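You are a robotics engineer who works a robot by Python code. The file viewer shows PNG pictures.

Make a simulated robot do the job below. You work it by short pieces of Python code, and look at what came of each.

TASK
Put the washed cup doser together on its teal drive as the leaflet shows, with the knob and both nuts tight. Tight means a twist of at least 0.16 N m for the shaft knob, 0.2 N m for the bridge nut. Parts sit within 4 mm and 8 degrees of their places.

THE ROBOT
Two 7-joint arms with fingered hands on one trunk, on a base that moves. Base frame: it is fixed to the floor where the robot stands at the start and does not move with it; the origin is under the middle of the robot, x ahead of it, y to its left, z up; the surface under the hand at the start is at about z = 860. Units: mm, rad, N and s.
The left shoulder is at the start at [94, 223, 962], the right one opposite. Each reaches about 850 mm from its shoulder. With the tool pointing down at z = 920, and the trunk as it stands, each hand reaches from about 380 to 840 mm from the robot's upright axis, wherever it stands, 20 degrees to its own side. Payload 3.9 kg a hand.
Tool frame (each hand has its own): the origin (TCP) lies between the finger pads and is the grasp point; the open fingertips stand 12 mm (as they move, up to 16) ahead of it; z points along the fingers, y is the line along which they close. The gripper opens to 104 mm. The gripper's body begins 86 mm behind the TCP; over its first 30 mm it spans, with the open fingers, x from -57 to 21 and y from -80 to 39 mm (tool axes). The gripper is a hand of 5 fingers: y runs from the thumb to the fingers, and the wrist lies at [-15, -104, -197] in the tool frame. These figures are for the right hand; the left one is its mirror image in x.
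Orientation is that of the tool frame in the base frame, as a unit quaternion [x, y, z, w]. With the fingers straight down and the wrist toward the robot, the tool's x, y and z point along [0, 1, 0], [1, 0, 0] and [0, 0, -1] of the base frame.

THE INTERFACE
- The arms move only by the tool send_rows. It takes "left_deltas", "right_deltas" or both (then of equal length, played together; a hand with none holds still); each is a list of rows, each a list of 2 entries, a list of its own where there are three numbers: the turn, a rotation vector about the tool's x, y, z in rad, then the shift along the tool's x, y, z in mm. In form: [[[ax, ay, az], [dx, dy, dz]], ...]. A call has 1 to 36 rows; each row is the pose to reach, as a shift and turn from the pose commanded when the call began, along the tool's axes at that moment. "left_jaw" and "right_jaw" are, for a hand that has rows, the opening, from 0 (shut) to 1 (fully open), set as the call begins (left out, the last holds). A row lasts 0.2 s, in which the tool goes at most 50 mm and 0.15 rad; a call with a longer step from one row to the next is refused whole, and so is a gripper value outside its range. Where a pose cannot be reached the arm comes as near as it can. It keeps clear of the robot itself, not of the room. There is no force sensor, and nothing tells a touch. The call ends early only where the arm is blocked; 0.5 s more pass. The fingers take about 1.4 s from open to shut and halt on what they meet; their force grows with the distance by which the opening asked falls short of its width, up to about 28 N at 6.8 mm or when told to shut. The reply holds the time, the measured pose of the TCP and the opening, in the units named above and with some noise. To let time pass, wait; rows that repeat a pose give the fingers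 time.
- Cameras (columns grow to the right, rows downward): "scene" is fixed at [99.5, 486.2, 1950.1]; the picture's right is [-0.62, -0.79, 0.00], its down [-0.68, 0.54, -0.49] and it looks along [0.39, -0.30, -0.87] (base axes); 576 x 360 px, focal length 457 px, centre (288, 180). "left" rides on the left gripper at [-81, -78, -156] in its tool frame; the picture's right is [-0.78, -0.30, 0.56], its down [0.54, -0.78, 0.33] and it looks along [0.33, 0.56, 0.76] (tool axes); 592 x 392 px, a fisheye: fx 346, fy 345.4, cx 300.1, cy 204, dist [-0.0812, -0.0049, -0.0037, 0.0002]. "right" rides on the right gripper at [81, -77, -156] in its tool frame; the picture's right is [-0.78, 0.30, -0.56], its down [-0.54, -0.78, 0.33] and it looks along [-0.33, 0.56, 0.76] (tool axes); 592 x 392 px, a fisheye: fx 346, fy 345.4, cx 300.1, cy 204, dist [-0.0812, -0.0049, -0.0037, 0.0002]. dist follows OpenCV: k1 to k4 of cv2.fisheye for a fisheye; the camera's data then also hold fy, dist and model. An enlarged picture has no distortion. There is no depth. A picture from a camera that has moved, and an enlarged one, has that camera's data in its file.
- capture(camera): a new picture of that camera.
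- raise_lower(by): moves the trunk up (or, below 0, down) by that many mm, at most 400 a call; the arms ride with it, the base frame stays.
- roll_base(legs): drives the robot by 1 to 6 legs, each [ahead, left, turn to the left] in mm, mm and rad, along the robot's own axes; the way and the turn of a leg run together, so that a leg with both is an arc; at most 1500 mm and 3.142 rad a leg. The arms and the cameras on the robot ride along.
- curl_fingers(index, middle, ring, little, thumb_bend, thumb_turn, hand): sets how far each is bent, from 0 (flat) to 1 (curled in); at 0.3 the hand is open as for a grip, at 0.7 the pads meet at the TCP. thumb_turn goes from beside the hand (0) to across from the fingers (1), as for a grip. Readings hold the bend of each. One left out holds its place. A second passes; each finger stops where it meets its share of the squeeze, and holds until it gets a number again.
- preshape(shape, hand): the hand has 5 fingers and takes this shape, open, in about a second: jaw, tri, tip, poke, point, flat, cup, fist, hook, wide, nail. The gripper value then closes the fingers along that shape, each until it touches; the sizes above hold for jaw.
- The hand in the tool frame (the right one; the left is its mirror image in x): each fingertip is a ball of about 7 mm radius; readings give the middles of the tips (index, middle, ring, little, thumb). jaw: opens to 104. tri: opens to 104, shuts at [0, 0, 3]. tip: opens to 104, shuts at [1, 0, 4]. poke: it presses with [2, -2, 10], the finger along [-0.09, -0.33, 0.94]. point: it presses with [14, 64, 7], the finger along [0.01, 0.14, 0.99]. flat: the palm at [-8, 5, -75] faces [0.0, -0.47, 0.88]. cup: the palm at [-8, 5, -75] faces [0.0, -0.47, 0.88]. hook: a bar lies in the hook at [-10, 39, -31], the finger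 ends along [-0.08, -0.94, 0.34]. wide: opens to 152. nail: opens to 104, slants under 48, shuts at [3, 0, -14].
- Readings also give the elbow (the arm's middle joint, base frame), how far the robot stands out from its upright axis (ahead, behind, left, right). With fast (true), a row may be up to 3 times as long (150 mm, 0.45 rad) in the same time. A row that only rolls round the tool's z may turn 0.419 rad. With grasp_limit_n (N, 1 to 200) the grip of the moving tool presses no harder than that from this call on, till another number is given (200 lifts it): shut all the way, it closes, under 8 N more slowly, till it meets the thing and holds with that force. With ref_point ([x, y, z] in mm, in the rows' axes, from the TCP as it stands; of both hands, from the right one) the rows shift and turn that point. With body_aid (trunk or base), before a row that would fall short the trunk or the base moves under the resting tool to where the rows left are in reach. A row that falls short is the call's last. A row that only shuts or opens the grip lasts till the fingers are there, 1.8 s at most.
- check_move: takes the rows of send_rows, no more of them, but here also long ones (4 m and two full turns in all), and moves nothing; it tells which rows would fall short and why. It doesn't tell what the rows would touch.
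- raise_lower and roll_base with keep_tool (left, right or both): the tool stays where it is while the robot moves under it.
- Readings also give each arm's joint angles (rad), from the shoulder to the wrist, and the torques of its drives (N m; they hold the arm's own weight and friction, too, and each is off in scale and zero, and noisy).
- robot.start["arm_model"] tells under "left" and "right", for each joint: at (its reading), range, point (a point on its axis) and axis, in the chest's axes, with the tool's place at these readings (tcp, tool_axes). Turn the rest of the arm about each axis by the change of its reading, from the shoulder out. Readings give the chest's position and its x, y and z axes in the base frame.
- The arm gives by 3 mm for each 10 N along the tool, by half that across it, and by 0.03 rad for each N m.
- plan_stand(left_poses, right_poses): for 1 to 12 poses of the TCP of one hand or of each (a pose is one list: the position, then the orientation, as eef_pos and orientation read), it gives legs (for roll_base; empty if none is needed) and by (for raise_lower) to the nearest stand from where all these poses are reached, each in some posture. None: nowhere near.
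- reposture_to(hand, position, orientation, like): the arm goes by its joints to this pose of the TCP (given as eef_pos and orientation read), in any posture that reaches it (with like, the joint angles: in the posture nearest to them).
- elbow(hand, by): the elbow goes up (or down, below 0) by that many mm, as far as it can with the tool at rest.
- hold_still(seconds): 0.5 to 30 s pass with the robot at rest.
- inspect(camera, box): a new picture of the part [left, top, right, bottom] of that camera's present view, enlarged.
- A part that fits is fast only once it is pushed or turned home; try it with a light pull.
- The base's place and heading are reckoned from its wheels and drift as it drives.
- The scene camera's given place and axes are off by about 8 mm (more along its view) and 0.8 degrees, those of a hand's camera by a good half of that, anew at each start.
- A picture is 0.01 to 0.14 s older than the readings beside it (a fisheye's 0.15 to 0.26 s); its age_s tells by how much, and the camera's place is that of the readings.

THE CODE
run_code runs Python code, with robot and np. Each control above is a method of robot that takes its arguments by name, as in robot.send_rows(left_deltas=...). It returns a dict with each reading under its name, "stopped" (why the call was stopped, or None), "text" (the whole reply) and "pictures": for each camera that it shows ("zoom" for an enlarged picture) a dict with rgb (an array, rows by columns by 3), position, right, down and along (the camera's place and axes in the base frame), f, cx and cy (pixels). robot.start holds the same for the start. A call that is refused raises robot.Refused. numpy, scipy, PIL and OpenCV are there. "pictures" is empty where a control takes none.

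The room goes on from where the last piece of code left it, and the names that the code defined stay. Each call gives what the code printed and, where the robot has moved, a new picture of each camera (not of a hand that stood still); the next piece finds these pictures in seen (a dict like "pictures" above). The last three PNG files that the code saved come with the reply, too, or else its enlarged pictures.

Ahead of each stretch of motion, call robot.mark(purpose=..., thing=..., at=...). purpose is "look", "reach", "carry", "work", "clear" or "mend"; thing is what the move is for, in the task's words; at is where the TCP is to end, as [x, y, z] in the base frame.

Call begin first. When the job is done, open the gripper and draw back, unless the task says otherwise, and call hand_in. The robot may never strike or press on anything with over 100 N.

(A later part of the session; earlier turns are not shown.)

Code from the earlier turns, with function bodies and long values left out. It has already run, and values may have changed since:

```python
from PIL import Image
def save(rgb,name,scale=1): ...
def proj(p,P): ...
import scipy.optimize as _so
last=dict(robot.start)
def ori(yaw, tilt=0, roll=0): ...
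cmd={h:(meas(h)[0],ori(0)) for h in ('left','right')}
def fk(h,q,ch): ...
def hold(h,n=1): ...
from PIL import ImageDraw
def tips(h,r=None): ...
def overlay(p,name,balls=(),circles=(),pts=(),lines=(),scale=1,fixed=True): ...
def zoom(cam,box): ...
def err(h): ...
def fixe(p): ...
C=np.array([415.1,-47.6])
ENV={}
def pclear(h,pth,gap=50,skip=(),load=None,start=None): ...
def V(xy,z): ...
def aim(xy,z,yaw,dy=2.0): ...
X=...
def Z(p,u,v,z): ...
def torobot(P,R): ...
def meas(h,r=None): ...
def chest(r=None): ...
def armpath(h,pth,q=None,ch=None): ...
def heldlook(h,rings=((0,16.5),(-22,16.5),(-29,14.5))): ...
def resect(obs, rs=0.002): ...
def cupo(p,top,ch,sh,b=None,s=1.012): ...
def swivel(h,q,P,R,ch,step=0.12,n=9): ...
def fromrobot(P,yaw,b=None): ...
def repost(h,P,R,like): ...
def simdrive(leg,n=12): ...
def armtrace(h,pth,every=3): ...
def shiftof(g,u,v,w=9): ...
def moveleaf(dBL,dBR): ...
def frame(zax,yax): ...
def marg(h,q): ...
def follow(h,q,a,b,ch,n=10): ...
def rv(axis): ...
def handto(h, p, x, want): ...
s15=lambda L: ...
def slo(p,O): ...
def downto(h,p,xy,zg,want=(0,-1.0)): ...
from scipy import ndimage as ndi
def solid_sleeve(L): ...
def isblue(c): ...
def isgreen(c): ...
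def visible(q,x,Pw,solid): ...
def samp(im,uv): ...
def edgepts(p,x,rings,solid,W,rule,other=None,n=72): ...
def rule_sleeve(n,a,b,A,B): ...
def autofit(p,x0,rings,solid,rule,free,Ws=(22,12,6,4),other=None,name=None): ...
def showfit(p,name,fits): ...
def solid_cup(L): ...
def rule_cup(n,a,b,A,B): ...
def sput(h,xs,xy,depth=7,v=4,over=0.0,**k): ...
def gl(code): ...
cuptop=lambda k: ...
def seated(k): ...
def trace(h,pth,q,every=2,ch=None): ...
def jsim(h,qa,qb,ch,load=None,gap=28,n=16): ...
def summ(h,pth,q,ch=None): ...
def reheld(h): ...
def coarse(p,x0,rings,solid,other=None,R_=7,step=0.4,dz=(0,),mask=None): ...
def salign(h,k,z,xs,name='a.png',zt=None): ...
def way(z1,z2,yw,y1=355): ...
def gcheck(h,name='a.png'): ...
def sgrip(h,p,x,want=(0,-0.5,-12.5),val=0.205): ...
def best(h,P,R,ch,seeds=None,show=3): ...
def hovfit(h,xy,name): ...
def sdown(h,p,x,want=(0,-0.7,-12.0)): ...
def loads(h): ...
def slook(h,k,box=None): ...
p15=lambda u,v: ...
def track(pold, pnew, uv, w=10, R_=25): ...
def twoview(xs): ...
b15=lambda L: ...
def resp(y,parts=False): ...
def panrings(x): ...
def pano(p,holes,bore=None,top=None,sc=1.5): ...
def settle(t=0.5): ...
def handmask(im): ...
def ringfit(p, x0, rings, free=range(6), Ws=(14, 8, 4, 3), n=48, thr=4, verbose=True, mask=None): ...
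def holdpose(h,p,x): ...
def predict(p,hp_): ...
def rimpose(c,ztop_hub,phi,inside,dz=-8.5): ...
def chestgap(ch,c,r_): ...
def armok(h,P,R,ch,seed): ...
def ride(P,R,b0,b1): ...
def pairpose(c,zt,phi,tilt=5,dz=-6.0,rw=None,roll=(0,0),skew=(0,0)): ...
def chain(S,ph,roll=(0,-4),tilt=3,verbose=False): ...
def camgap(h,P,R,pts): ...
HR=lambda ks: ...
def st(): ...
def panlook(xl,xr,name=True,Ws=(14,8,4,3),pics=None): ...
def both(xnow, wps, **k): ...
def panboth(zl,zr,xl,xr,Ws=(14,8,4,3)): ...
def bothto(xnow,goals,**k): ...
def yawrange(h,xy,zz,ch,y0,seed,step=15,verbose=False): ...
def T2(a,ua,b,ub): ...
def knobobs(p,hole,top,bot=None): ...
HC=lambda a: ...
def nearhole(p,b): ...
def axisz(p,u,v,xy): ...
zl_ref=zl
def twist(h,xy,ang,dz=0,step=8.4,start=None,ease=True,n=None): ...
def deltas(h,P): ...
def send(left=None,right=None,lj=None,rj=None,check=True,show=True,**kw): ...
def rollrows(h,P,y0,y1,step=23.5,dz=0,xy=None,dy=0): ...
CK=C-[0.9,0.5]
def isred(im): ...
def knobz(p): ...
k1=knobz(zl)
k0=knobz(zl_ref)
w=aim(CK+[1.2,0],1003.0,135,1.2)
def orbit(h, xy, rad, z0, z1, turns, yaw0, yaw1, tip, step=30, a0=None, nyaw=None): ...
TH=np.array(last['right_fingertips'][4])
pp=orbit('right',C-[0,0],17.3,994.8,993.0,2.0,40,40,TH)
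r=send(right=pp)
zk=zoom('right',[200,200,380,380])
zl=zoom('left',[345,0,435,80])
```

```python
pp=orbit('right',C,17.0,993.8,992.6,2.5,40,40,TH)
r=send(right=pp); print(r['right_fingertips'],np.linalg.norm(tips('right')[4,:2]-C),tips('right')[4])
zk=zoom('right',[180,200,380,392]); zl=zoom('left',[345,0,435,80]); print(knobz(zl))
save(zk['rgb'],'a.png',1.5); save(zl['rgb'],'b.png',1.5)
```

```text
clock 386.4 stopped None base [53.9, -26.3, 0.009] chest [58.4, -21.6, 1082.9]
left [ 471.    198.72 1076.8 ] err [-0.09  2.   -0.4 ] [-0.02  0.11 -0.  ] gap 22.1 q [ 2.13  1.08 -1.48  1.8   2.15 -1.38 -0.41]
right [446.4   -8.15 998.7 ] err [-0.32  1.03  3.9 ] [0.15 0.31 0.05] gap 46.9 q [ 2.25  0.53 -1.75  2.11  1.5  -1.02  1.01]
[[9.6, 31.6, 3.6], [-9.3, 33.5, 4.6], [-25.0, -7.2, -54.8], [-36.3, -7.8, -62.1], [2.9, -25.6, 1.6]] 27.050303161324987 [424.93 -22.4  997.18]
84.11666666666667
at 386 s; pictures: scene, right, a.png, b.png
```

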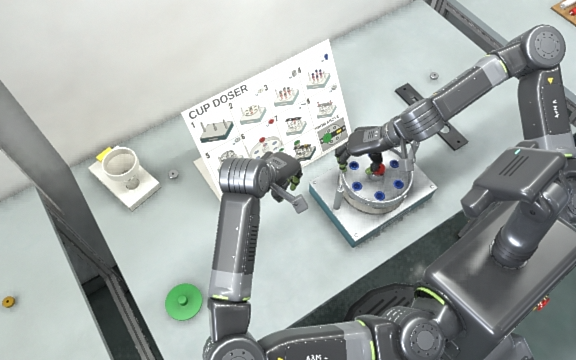

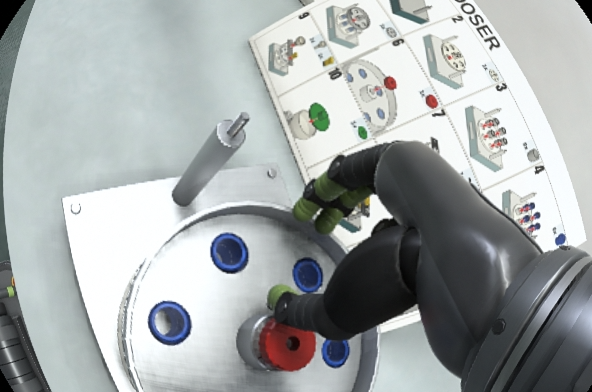

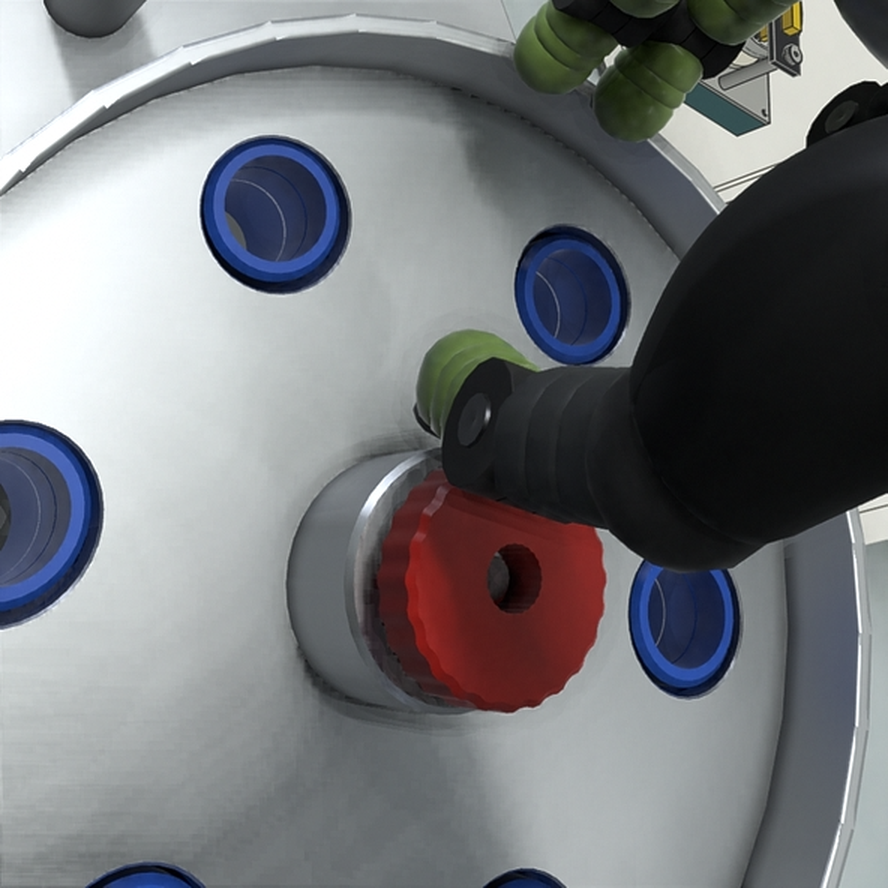

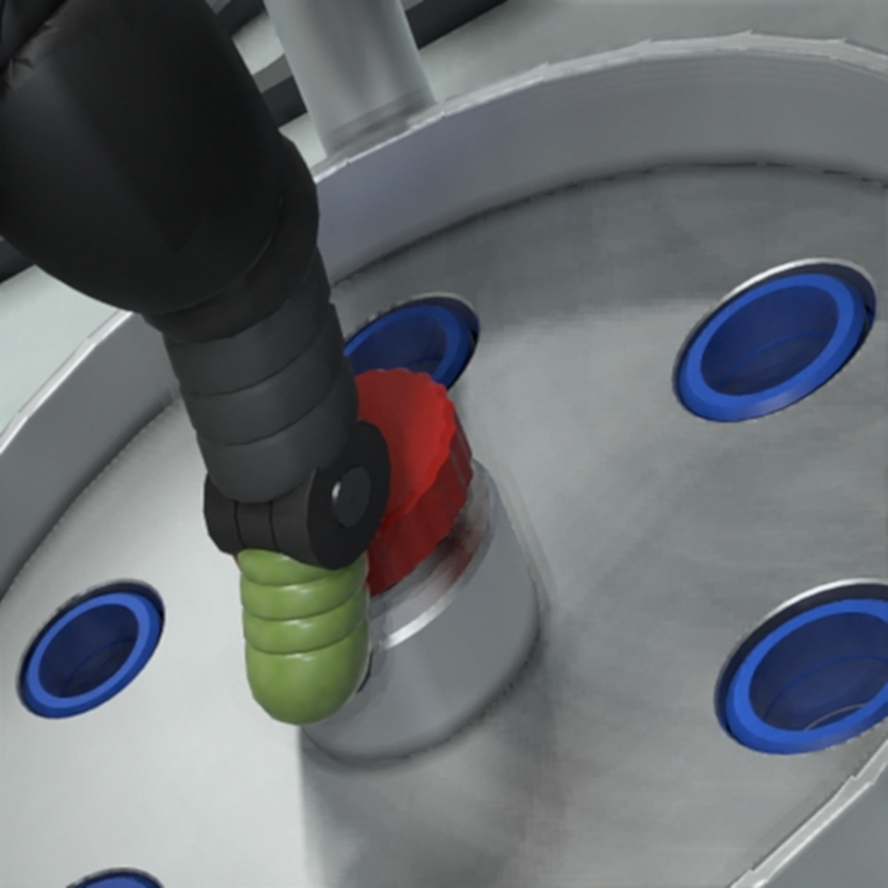

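```python
pp=orbit('right',C,18.0,993.0,992.6,0.5,40,40,TH)
w=aim(CK+[1.0,0.6],996.0,120,1.2); w0=aim(CK+[1.0,0.6],996.0,50,1.2)
pp+=[((pp[-1][0]+w0[0])/2,ori(44)),w0]+rollrows('right',V(CK+[1.0,0.6],996.0),50,120,dy=1.2)
r=send(right=pp+pp[-1:]); print(r['right_fingertips'],tips('right')[[0,1,4]])
zk=zoom('right',[200,180,380,360]); zl=zoom('left',[345,0,435,80]); print(knobz(zl))
save(zk['rgb'],'a.png',1.5); save(zl['rgb'],'b.png',1.5)
```

```text
clock 389.7 stopped None base [53.8, -26.4, 0.009] chest [58.6, -22.2, 1083.3]
left [ 470.4   197.12 1076.7 ] err [-0.7  0.4 -0.5] [ 0.   -0.   -0.11] gap 22.1 q [ 2.13  1.09 -1.48  1.81  2.15 -1.38 -0.41]
right [413.69 -48.38 995.6 ] err [-0.91 -1.92 -0.4 ] [ 0.42 -0.24  0.18] gap 51.4 q [ 1.78  0.57 -1.31  1.81  2.18 -1.4  -0.8 ]
[[9.6, 31.6, 3.6], [-9.3, 33.5, 4.6], [-25.0, -7.2, -54.8], [-36.3, -7.8, -62.1], [0.3, -33.8, 2.9]] [[389.51 -25.86 992.06]
 [404.9  -14.71 991.21]
 [430.43 -77.72 992.56]]
67.76666666666665
at 390 s; pictures: scene, right, a.png, b.png
```

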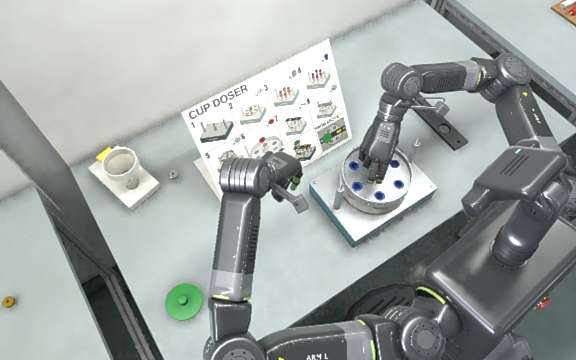

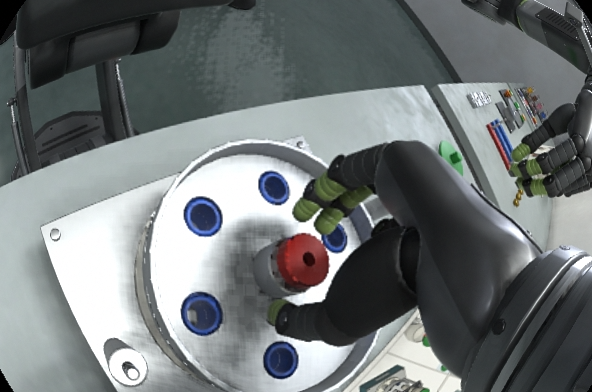

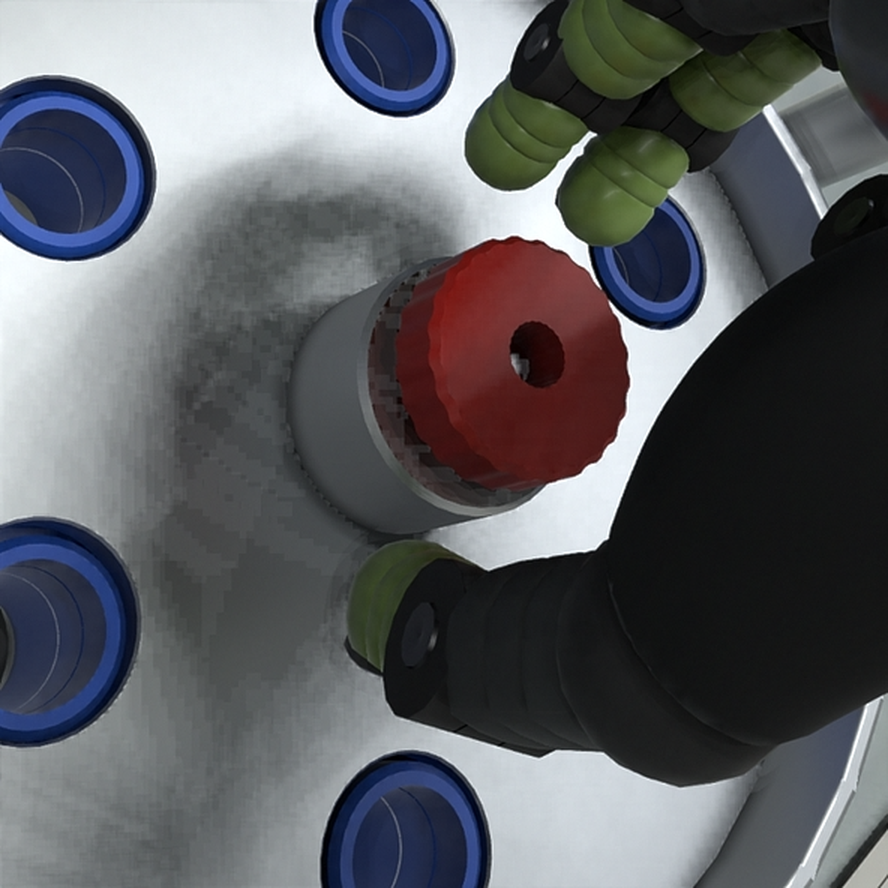

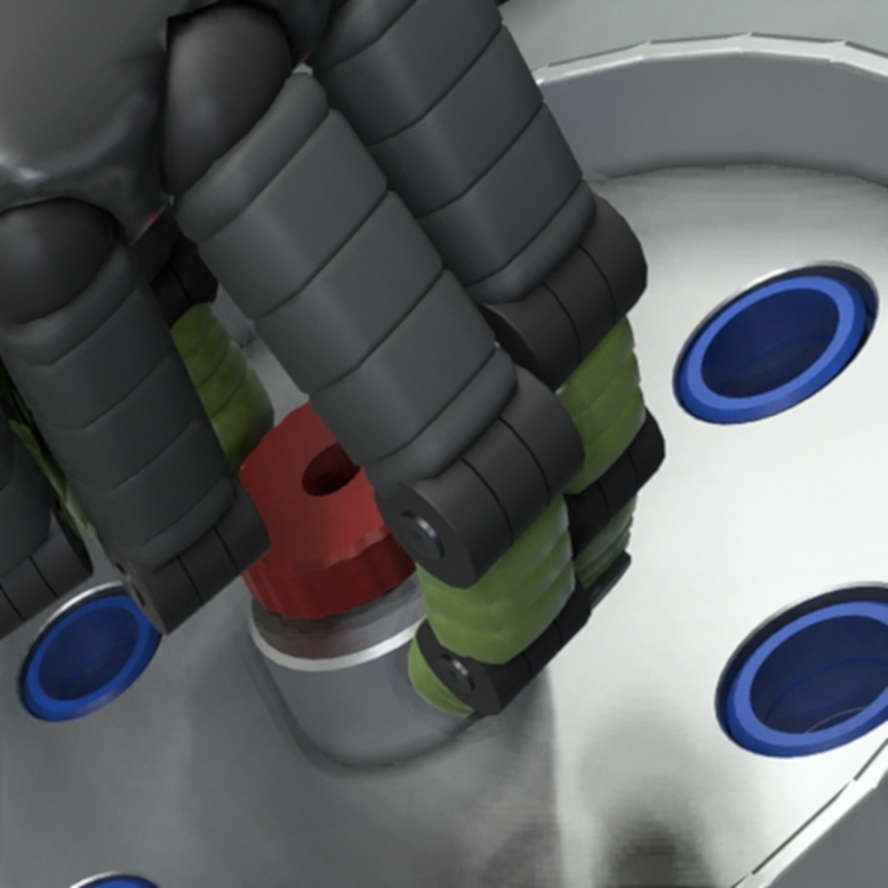

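```python
def axtorque(h):
    q=np.array(last[h+'_joint angles']); p,T_,pts,axs=fk(h,q,chest()); tau=np.array(last[h+'_joint torques'])[4:]
    M=np.linalg.lstsq(axs[4:],tau,rcond=None)[0]; rh=p-pts[5]; rh/=np.linalg.norm(rh); return round(float(M@rh/rh[2]),2)
def fs(h='right'): return f"gap {last[h+'_finger_gap']} tips {np.array(last[h+'_fingertips'])[[0,1,4]].tolist()} err {err(h).round(1)} tq {last[h+'_joint torques'][4:]} Mz {axtorque(h)}"
print('free',fs())
CK2=CK+[1.3,1.6]
w=aim(CK2,995.8,120,1.2)
r=send(right=[w]*4,rj=0.17,grasp_limit_n=18,show=False,check=False); print('shut',fs())
pp=rollrows('right',V(CK2,995.8),120,-60,step=15,dz=-0.5,dy=1.2)
r=send(right=pp,show=False); print('turned',fs())
zk=zoom('right',[200,180,380,360]); zl=zoom('left',[345,0,435,80]); print(knobz(zl))
save(zk['rgb'],'a.png',1.5); save(zl['rgb'],'b.png',1.5)
```

```text
free gap 51.4 tips [[9.6, 31.6, 3.6], [-9.3, 33.5, 4.6], [0.3, -33.8, 2.9]] err [-0.9 -1.9 -0.4] tq [0.21, 0.67, -0.04] Mz 0.03
shut gap 24.5 tips [[8.1, 15.5, 2.3], [-8.8, 15.8, 3.0], [0.7, -16.2, 2.5]] err [-1.  -2.7  0.3] tq [0.21, 1.01, -0.16] Mz 0.15
turned gap 18.7 tips [[7.4, 9.1, 1.7], [-7.9, 16.3, 2.4], [11.1, -9.2, 0.0]] err [6.7 2.  1. ] tq [3.47, -2.35, -0.69] Mz 0.07
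72.63333333333333
at 394 s; pictures: scene, right, a.png, b.png
```

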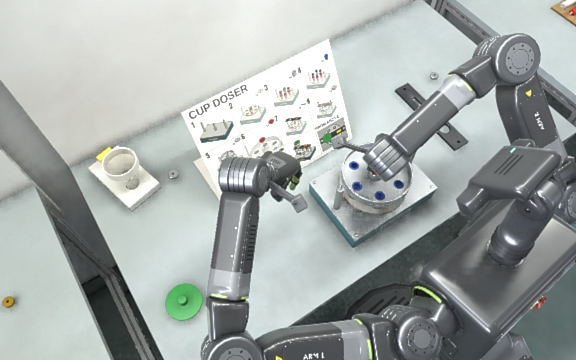

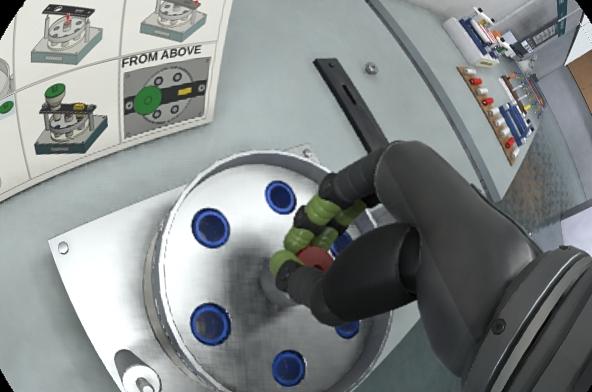

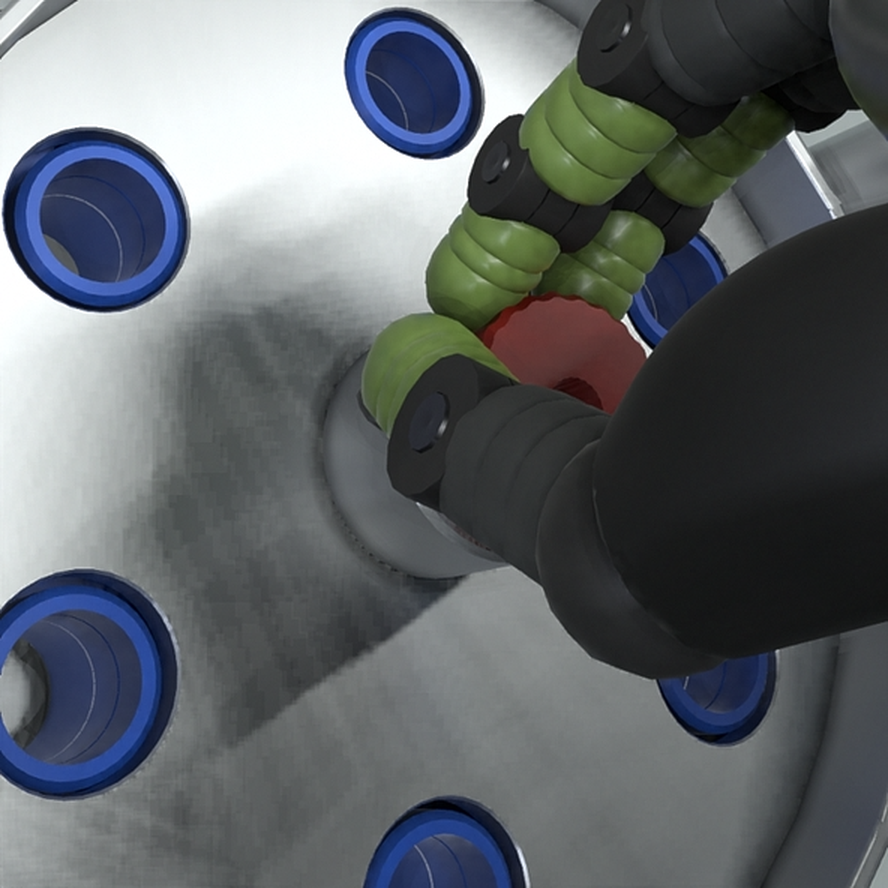

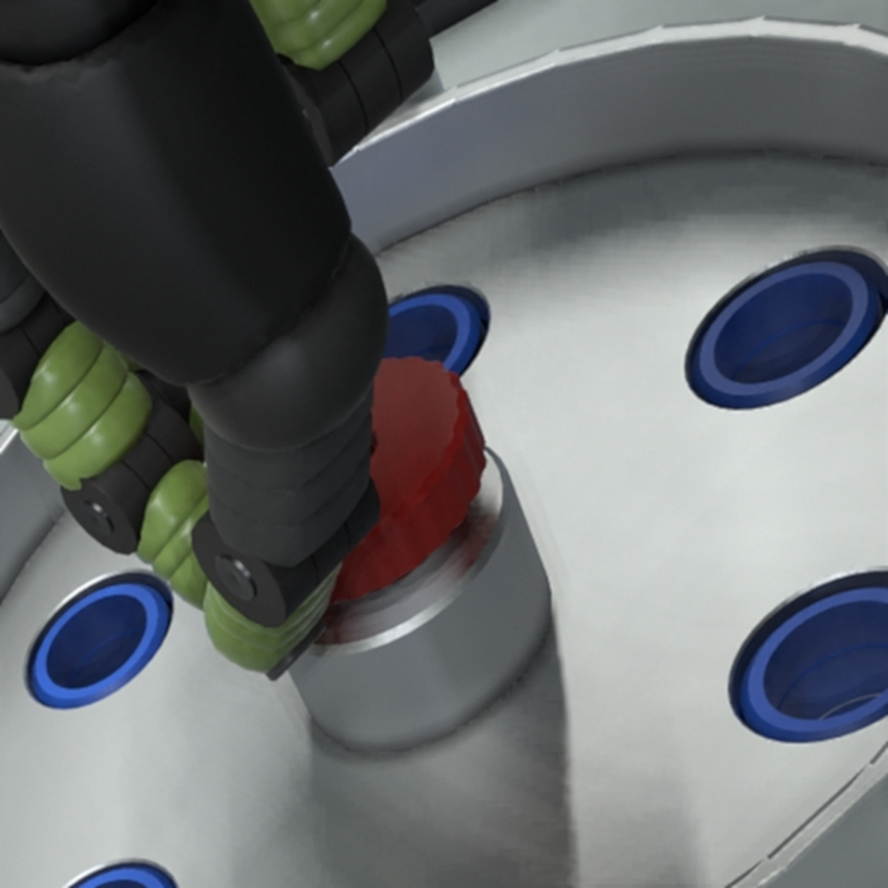

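```python
r=send(right=hold('right',4),rj=0.5,check=False); print(fs())
zk=zoom('right',[200,180,380,360]); zl=zoom('left',[345,0,435,80]); print(knobz(zl))
za=zoom('left',[320,0,530,210]); overlay(za,'c.png',pts=[X[k] for k in ('sFL','sNL','sNR','studL','studR')],scale=1.5)
save(zk['rgb'],'a.png',1.5); save(zl['rgb'],'b.png',1.5)
```

```text
clock 395.7 stopped None base [53.8, -26.4, 0.009] chest [60.0, -21.8, 1082.2]
left [ 471.7   198.32 1076.  ] err [ 0.61  1.6  -1.2 ] [ 0.   -0.   -0.11] gap 22.1 q [ 2.13  1.08 -1.48  1.8   2.15 -1.38 -0.4 ]
right [416.38 -49.19 995.7 ] err [ 0.28 -1.65  0.4 ] [ 0.06 -0.22  0.07] gap 52.7 q [ 2.44  0.1  -1.85  1.92  1.94 -1.76  2.66]
gap 52.7 tips [[9.8, 33.1, 3.6], [-7.6, 32.3, 4.0], [0.0, -34.0, 2.7]] err [ 0.3 -1.7  0.4] tq [-0.5, -0.41, -0.1] Mz 0.21
65.86666666666667
at 396 s; pictures: scene, right, c.png, a.png, b.png
```

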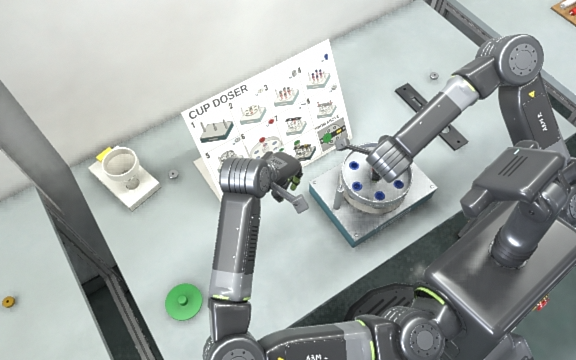

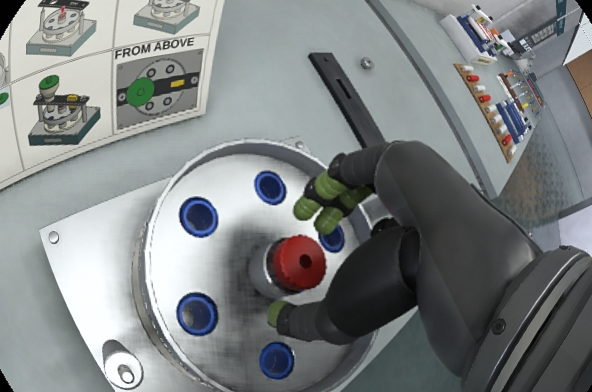

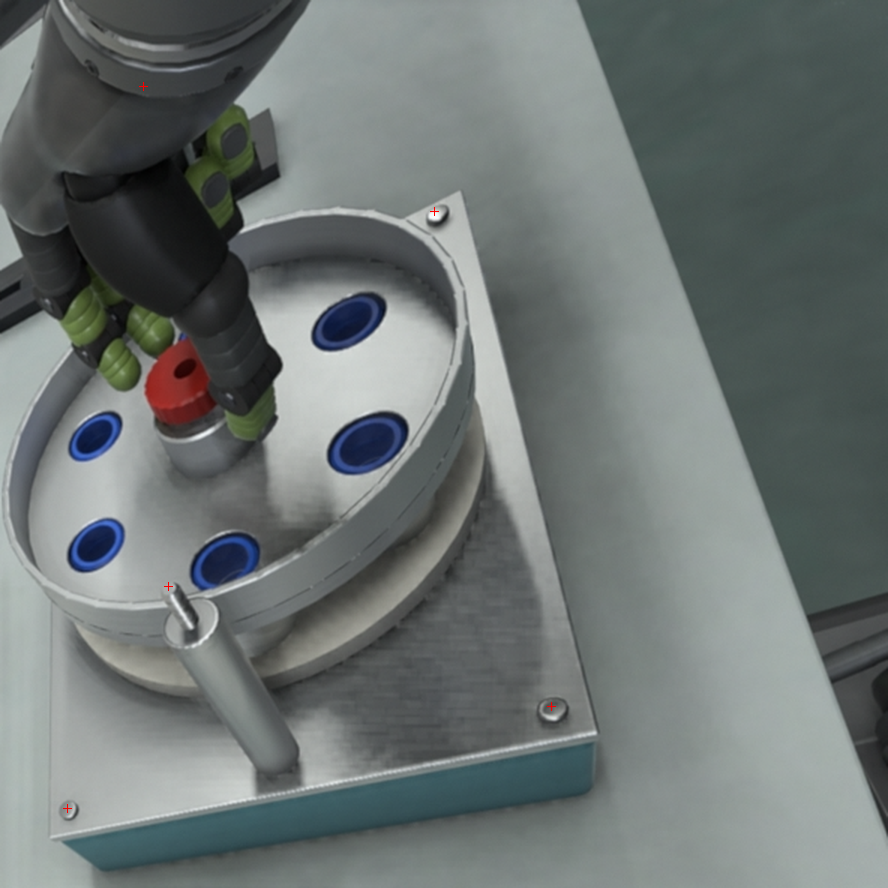

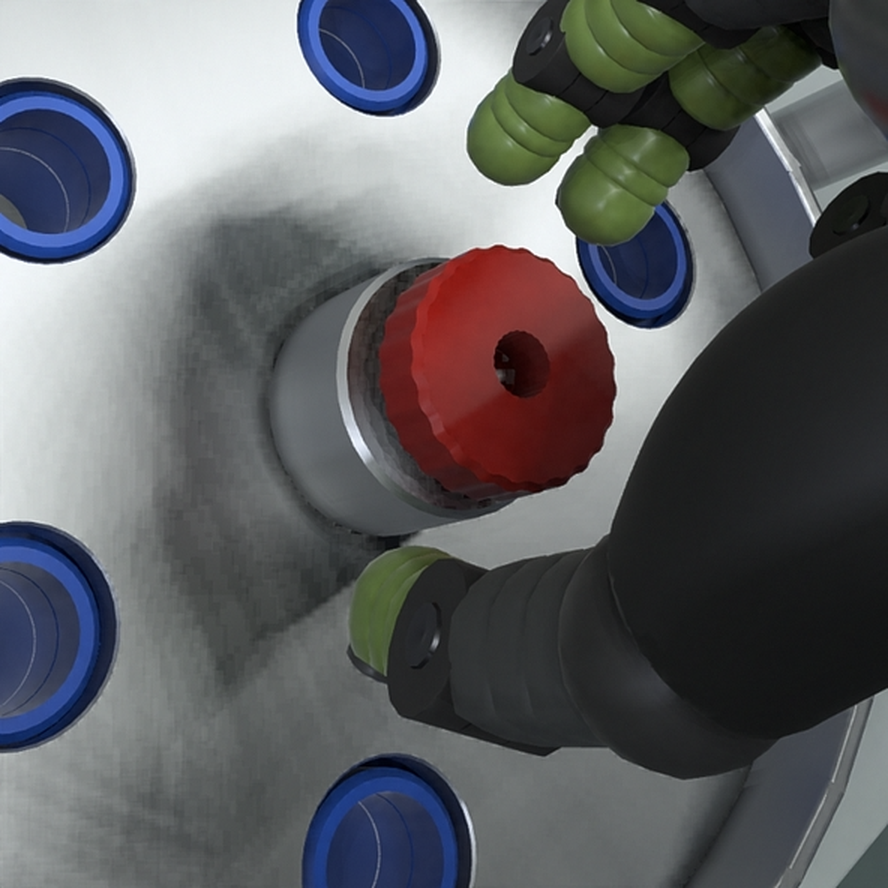

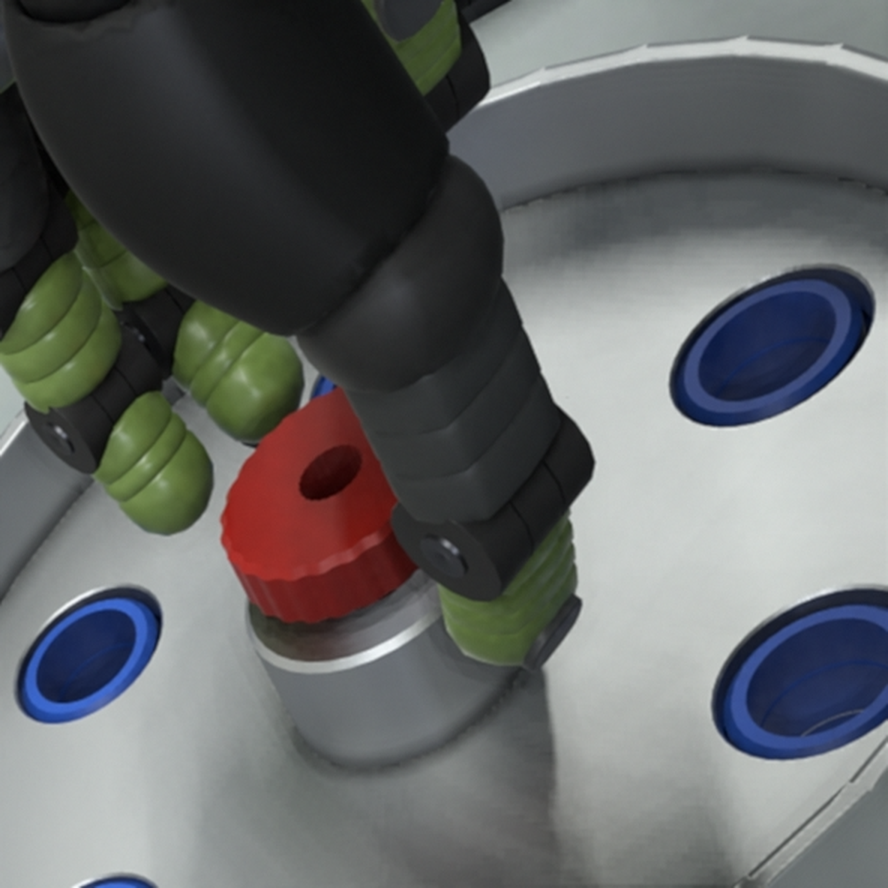

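```python
pp=rollrows('right',V(CK2,995.8),-60,135,dy=1.2)
r=send(right=pp,rj=0.44,show=False); print('free',fs())
r=send(right=hold('right',3),rj=0.215,grasp_limit_n=11,show=False,check=False); print('shut',fs())
r=send(right=rollrows('right',V(CK2,995.8),135,40,step=16,dz=-0.3,dy=1.2),show=False); print('40',fs())
t=np.array(last['right_fingertips'])
if abs(t[4,0])<3:
    r=send(right=rollrows('right',V(CK2,995.5),40,-60,step=16,dz=-0.3,dy=1.2),show=False); print('-60',fs())
zk=zoom('right',[200,180,380,360]); zl=zoom('left',[345,0,435,80]); print(knobz(zl))
save(zk['rgb'],'a.png',1.5); save(zl['rgb'],'b.png',1.5)
```

```text
free gap 45.5 tips [[8.5, 29.9, 3.8], [-9.2, 30.1, 3.9], [0.2, -30.9, 2.8]] err [-0.4 -1.9  2.3] tq [0.5, 0.46, -0.08] Mz 0.12
shut gap 26.9 tips [[9.3, 18.6, 3.4], [-9.5, 19.1, 3.2], [0.8, -19.4, 3.4]] err [-0.3 -2.8  0.8] tq [0.84, 0.69, -0.05] Mz 0.11
40 gap 25.4 tips [[8.4, 20.1, 4.0], [-9.5, 19.1, 3.2], [0.2, -20.4, 3.3]] err [-2.  -2.5  1.1] tq [-0.96, 0.78, 0.04] Mz 0.07
-60 gap 20.7 tips [[9.7, 16.2, 4.2], [-9.0, 17.3, 3.4], [-1.8, -18.2, 3.2]] err [-1.4 -0.7  1. ] tq [-0.7, -0.71, -0.02] Mz 0.15
64.71666666666664
at 404 s; pictures: scene, right, a.png, b.png
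```

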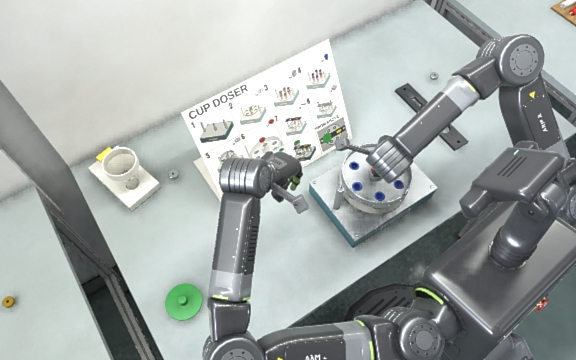

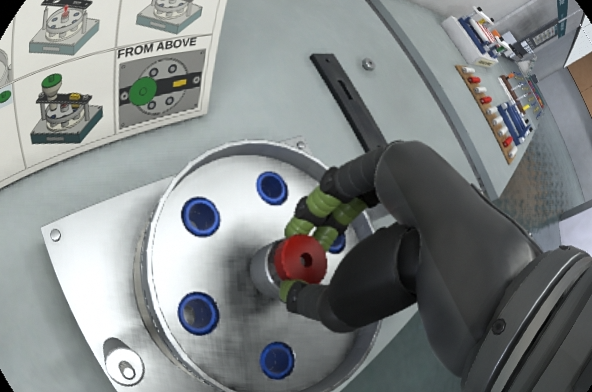

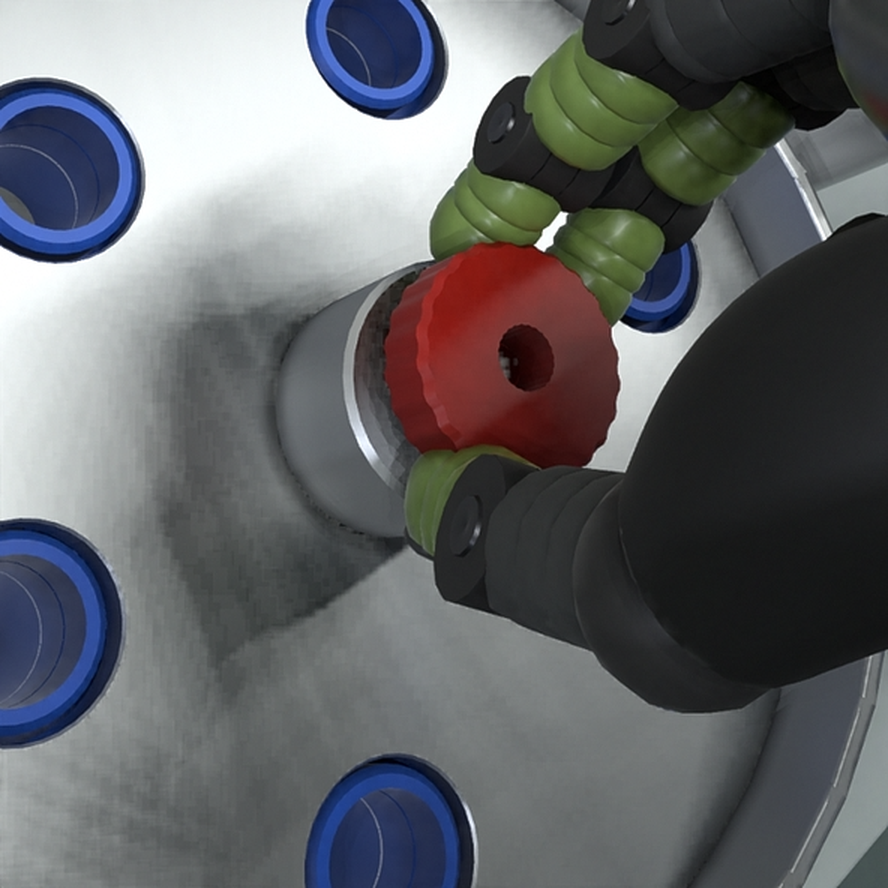

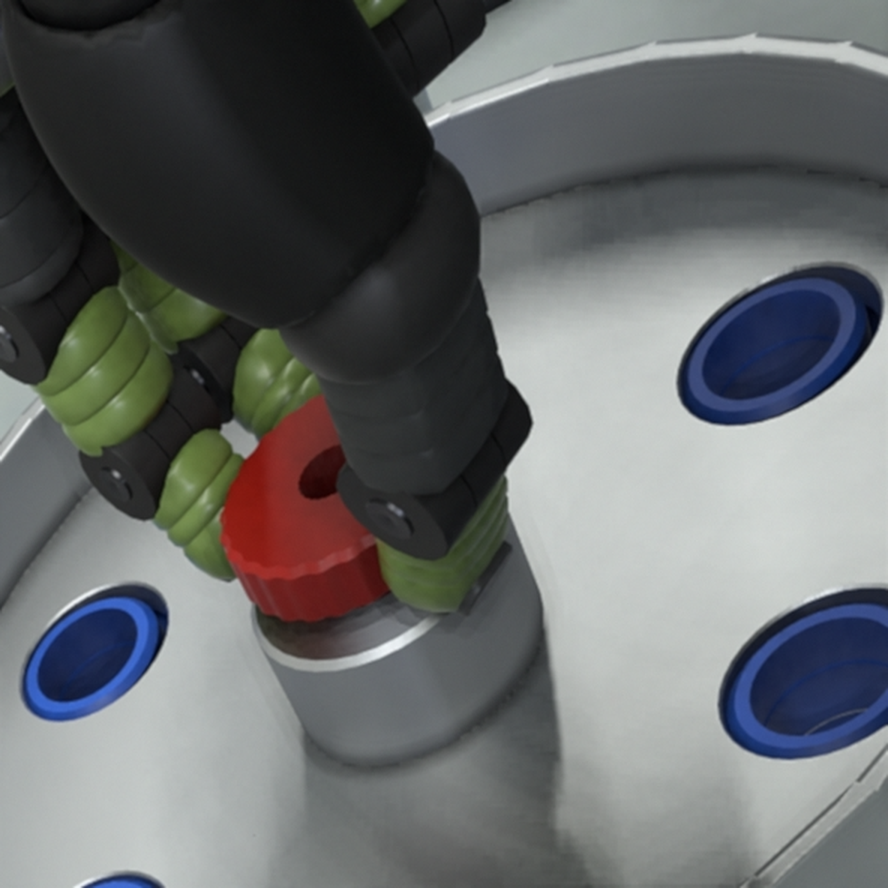

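```python
def redness(im): im=im.astype(float); return (im[...,0]-0.5*(im[...,1]+im[...,2]))/(im.sum(2)+30)
def flutes(p,xy,ztop,R0,score,N=None,span=75,thr=None,name=None,bad=None):
    # far-side outline of a fluted head, put on its plane; gives centre, radius and the phase of the flutes
    q=fixe(p); g=ndi.gaussian_filter(score(p['rgb']),0.8); d=np.array(xy)-q['position'][:2]; a0=np.arctan2(d[1],d[0])
    A=a0+np.radians(np.arange(-span,span,0.75)); rr=np.arange(R0-3.5,R0+3.5,0.05); pts=[]
    B=None if bad is None else ndi.binary_dilation(bad(p['rgb']),iterations=5).astype(float)
    for a in A:
        P=np.c_[xy[0]+rr*np.cos(a),xy[1]+rr*np.sin(a),0*rr+ztop-1]; uv=proj(q,P); v=ndi.map_coordinates(g,[uv[:,1],uv[:,0]],order=1,mode='nearest')
        gr=-np.gradient(ndi.gaussian_filter1d(v,2)); j=gr.argmax()
        if v[:10].mean()-v[-10:].mean()>(thr or 0.15) and 3<j<len(rr)-4: pts.append((P[j,0],P[j,1],uv[j,0],uv[j,1]))
    pts=np.array(pts); res=[]
    for n in ([N] if N else range(16,34)):
        def f(x):
            d=pts[:,:2]-x[:2]; th=np.arctan2(d[:,1],d[:,0]); return np.linalg.norm(d,axis=1)-x[2]-x[3]*np.cos(n*th)-x[4]*np.sin(n*th)
        s=_so.least_squares(lambda x:np.r_[f(x),(x[2]-R0)*3],[*xy,R0,0,0],loss='soft_l1',f_scale=0.15); x=s.x
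        res.append((round(float(np.hypot(x[3],x[4])),3),n,round(float(np.degrees(np.arctan2(x[4],x[3]))/n%(360/n)),2),x[:3].round(2).tolist(),round(float(np.median(np.abs(f(x)))),3),len(pts)))
    if name:
        im=Image.fromarray(p['rgb'].astype(np.uint8)).resize((888,888),Image.LANCZOS); dr=ImageDraw.Draw(im)
        for u,v in (pts[:,2:]+.5)*1.5: dr.ellipse([u-1,v-1,u+1,v+1],fill=(255,255,0))
        im.save(name)
    return sorted(res)[::-1][:(1 if N else 3)]
KZ=[260,220,345,305]; zk=zoom('right',KZ); kc=Z(zk,*proj(fixe(zk),V(C,998.6)),998.6)
print(flutes(zk,C,998.6,15.7,redness,name='a.png'))
zl=zoom('left',[355,20,415,80]); print(flutes(zl,C,998.6,15.7,redness,span=100,name='b.png'))
```

```text
[(0.217, 23, 5.34, [414.9, -50.55, 15.71], 0.076, 189), (0.211, 24, 0.57, [414.95, -50.32, 15.86], 0.068, 189), (0.125, 25, 10.1, [414.98, -50.23, 15.93], 0.107, 189)]
[(0.186, 24, 1.68, [414.6, -48.67, 16.4], 0.094, 153), (0.178, 25, 0.26, [414.37, -48.51, 16.63], 0.073, 153), (0.165, 23, 2.9, [414.73, -48.77, 16.25], 0.118, 153)]
at 404 s; pictures: a.png, b.png
```

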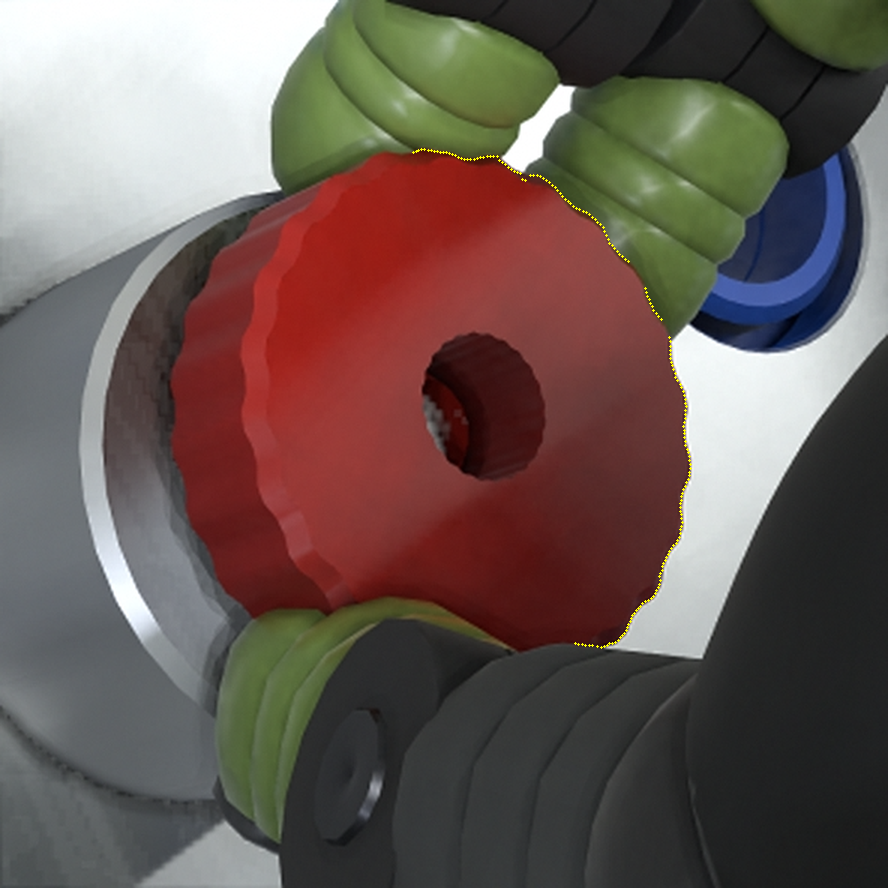

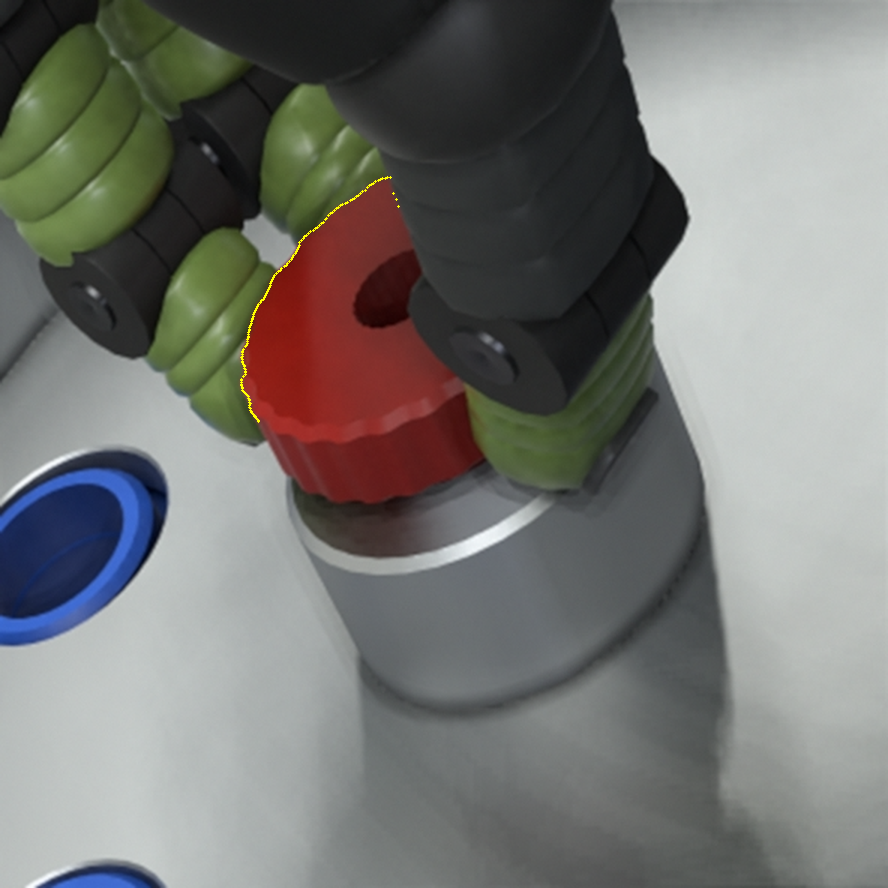

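```python
def kphase(name=None):
    a=flutes(zoom('right',KZ),C,998.6,15.8,redness,N=24,name=name)[0]; return a[2],a[0],a[3]
print(kphase())
r=send(right=rollrows('right',V(CK2,995.2),-60,-67,step=16,dy=1.2)+[aim(CK2,995.2,-67,1.2)],show=False); print(fs(),np.degrees((meas('right')[1]*ori(-60).inv()).as_rotvec()))
print(kphase('a.png'))
```

```text
(0.6, 0.216, [414.95, -50.33, 15.87])
gap 22.9 tips [[8.5, 17.3, 4.4], [-9.1, 18.0, 4.3], [-0.7, -20.6, 2.4]] err [ 0.  -1.8  1.1] tq [-0.85, -0.64, -0.03] Mz 0.2 [-0.03  0.11 -7.12]
(1.36, 0.219, [414.29, -49.85, 15.98])
at 406 s; pictures: scene, right, a.png
```

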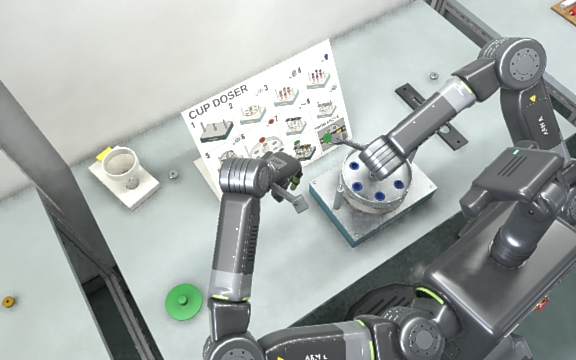

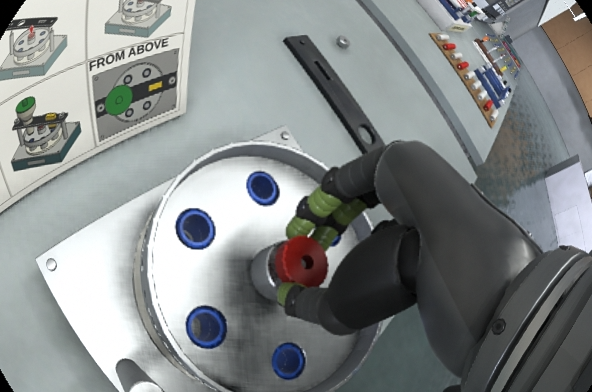

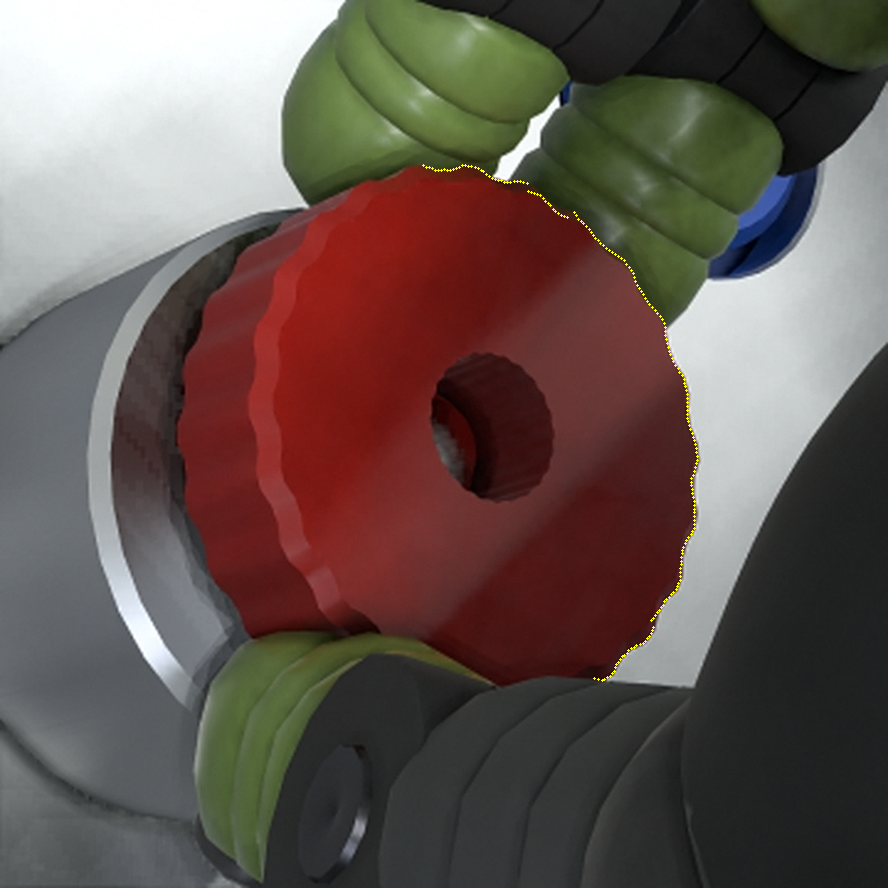

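```python
def kboth():
    a=kphase(); zl=zoom('left',[355,20,415,80]); b=flutes(zl,C,998.6,15.9,redness,N=24,span=100)[0]; return 'phase',a,'left',b[2],b[0],b[3],'z',round(knobz(zoom('left',[345,0,435,80])),1)
r=send(right=[cmd['right']]*2+rollrows('right',V(CK2,995.0),-67,20,dy=1.2)+[aim(CK2,995.0,20,1.2)],rj=0.44,show=False); print('free',fs()); print(kboth())
r=send(right=hold('right',3),rj=0.19,grasp_limit_n=13,show=False,check=False); print('shut',fs()); print(kboth())
for y0,y1 in ((20,-2),(-2,-24),(-24,-46)):
    r=send(right=rollrows('right',V(CK2,995.0),y0,y1,step=11,dy=1.2),show=False); print(y1,fs()); print(kboth())
    if abs(last['right_fingertips'][4][0])>6: break
zk=zoom('right',[200,180,380,360]); save(zk['rgb'],'a.png',1.5)
```

```text
free gap 46.2 tips [[8.5, 30.4, 4.9], [-9.4, 30.4, 4.0], [-0.5, -31.1, 2.9]] err [-1.9 -0.3  1.6] tq [-0.94, 0.2, -0.01] Mz 0.11
code319:5: RuntimeWarning: Mean of empty slice.
  b=ndi.binary_opening(isblue(p['rgb'].astype(float))[350:520,:140],iterations=1); vb=np.sort(np.where(b)[0])[-60:].mean()+350
numpy/_core/_methods.py:144: RuntimeWarning: invalid value encountered in scalar divide
  ret = ret.dtype.type(ret / rcount)
('phase', (1.05, 0.215, [414.73, -47.24, 16.07]), 'left', 1.44, 0.175, [413.77, -48.55, 15.95], 'z', np.float64(nan))
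shut gap 28.0 tips [[9.2, 19.0, 2.5], [-8.8, 18.9, 3.5], [0.5, -20.1, 2.0]] err [-3.3 -2.4  1.1] tq [-1.35, 0.36, -0.02] Mz 0.17
('phase', (1.43, 0.226, [414.24, -48.14, 16.05]), 'left', 1.56, 0.181, [414.62, -48.34, 15.94], 'z', np.float64(66.6))
-2 gap 26.4 tips [[9.2, 19.0, 2.5], [-8.2, 19.6, 3.2], [-4.5, -20.0, 1.8]] err [-1.5 -2.4  1.2] tq [-1.51, 0.07, 0.14] Mz 0.05
('phase', (0.91, 0.222, [415.65, -48.73, 16.09]), 'left', 1.27, 0.135, [413.78, -50.36, 16.04], 'z', np.float64(65.1))
-24 gap 27.2 tips [[8.4, 20.1, 3.5], [-9.1, 16.9, 2.4], [-4.2, -18.8, 2.0]] err [-3.8 -2.9 -0.1] tq [-2.04, 0.79, 0.4] Mz -0.02
('phase', (0.21, 0.211, [414.97, -48.1, 15.98]), 'left', 1.39, 0.155, [414.04, -50.15, 15.99], 'z', np.float64(64.1))
-46 gap 27.7 tips [[7.9, 19.0, 2.6], [-9.8, 18.9, 2.7], [3.6, -20.0, 3.3]] err [-2.   0.6  1.1] tq [-1.34, -0.94, 0.15] Mz 0.03
('phase', (1.03, 0.237, [414.92, -48.3, 15.96]), 'left', 1.51, 0.12, [414.92, -50.56, 16.05], 'z', np.float64(65.2))
at 413 s; pictures: scene, right, a.png
```

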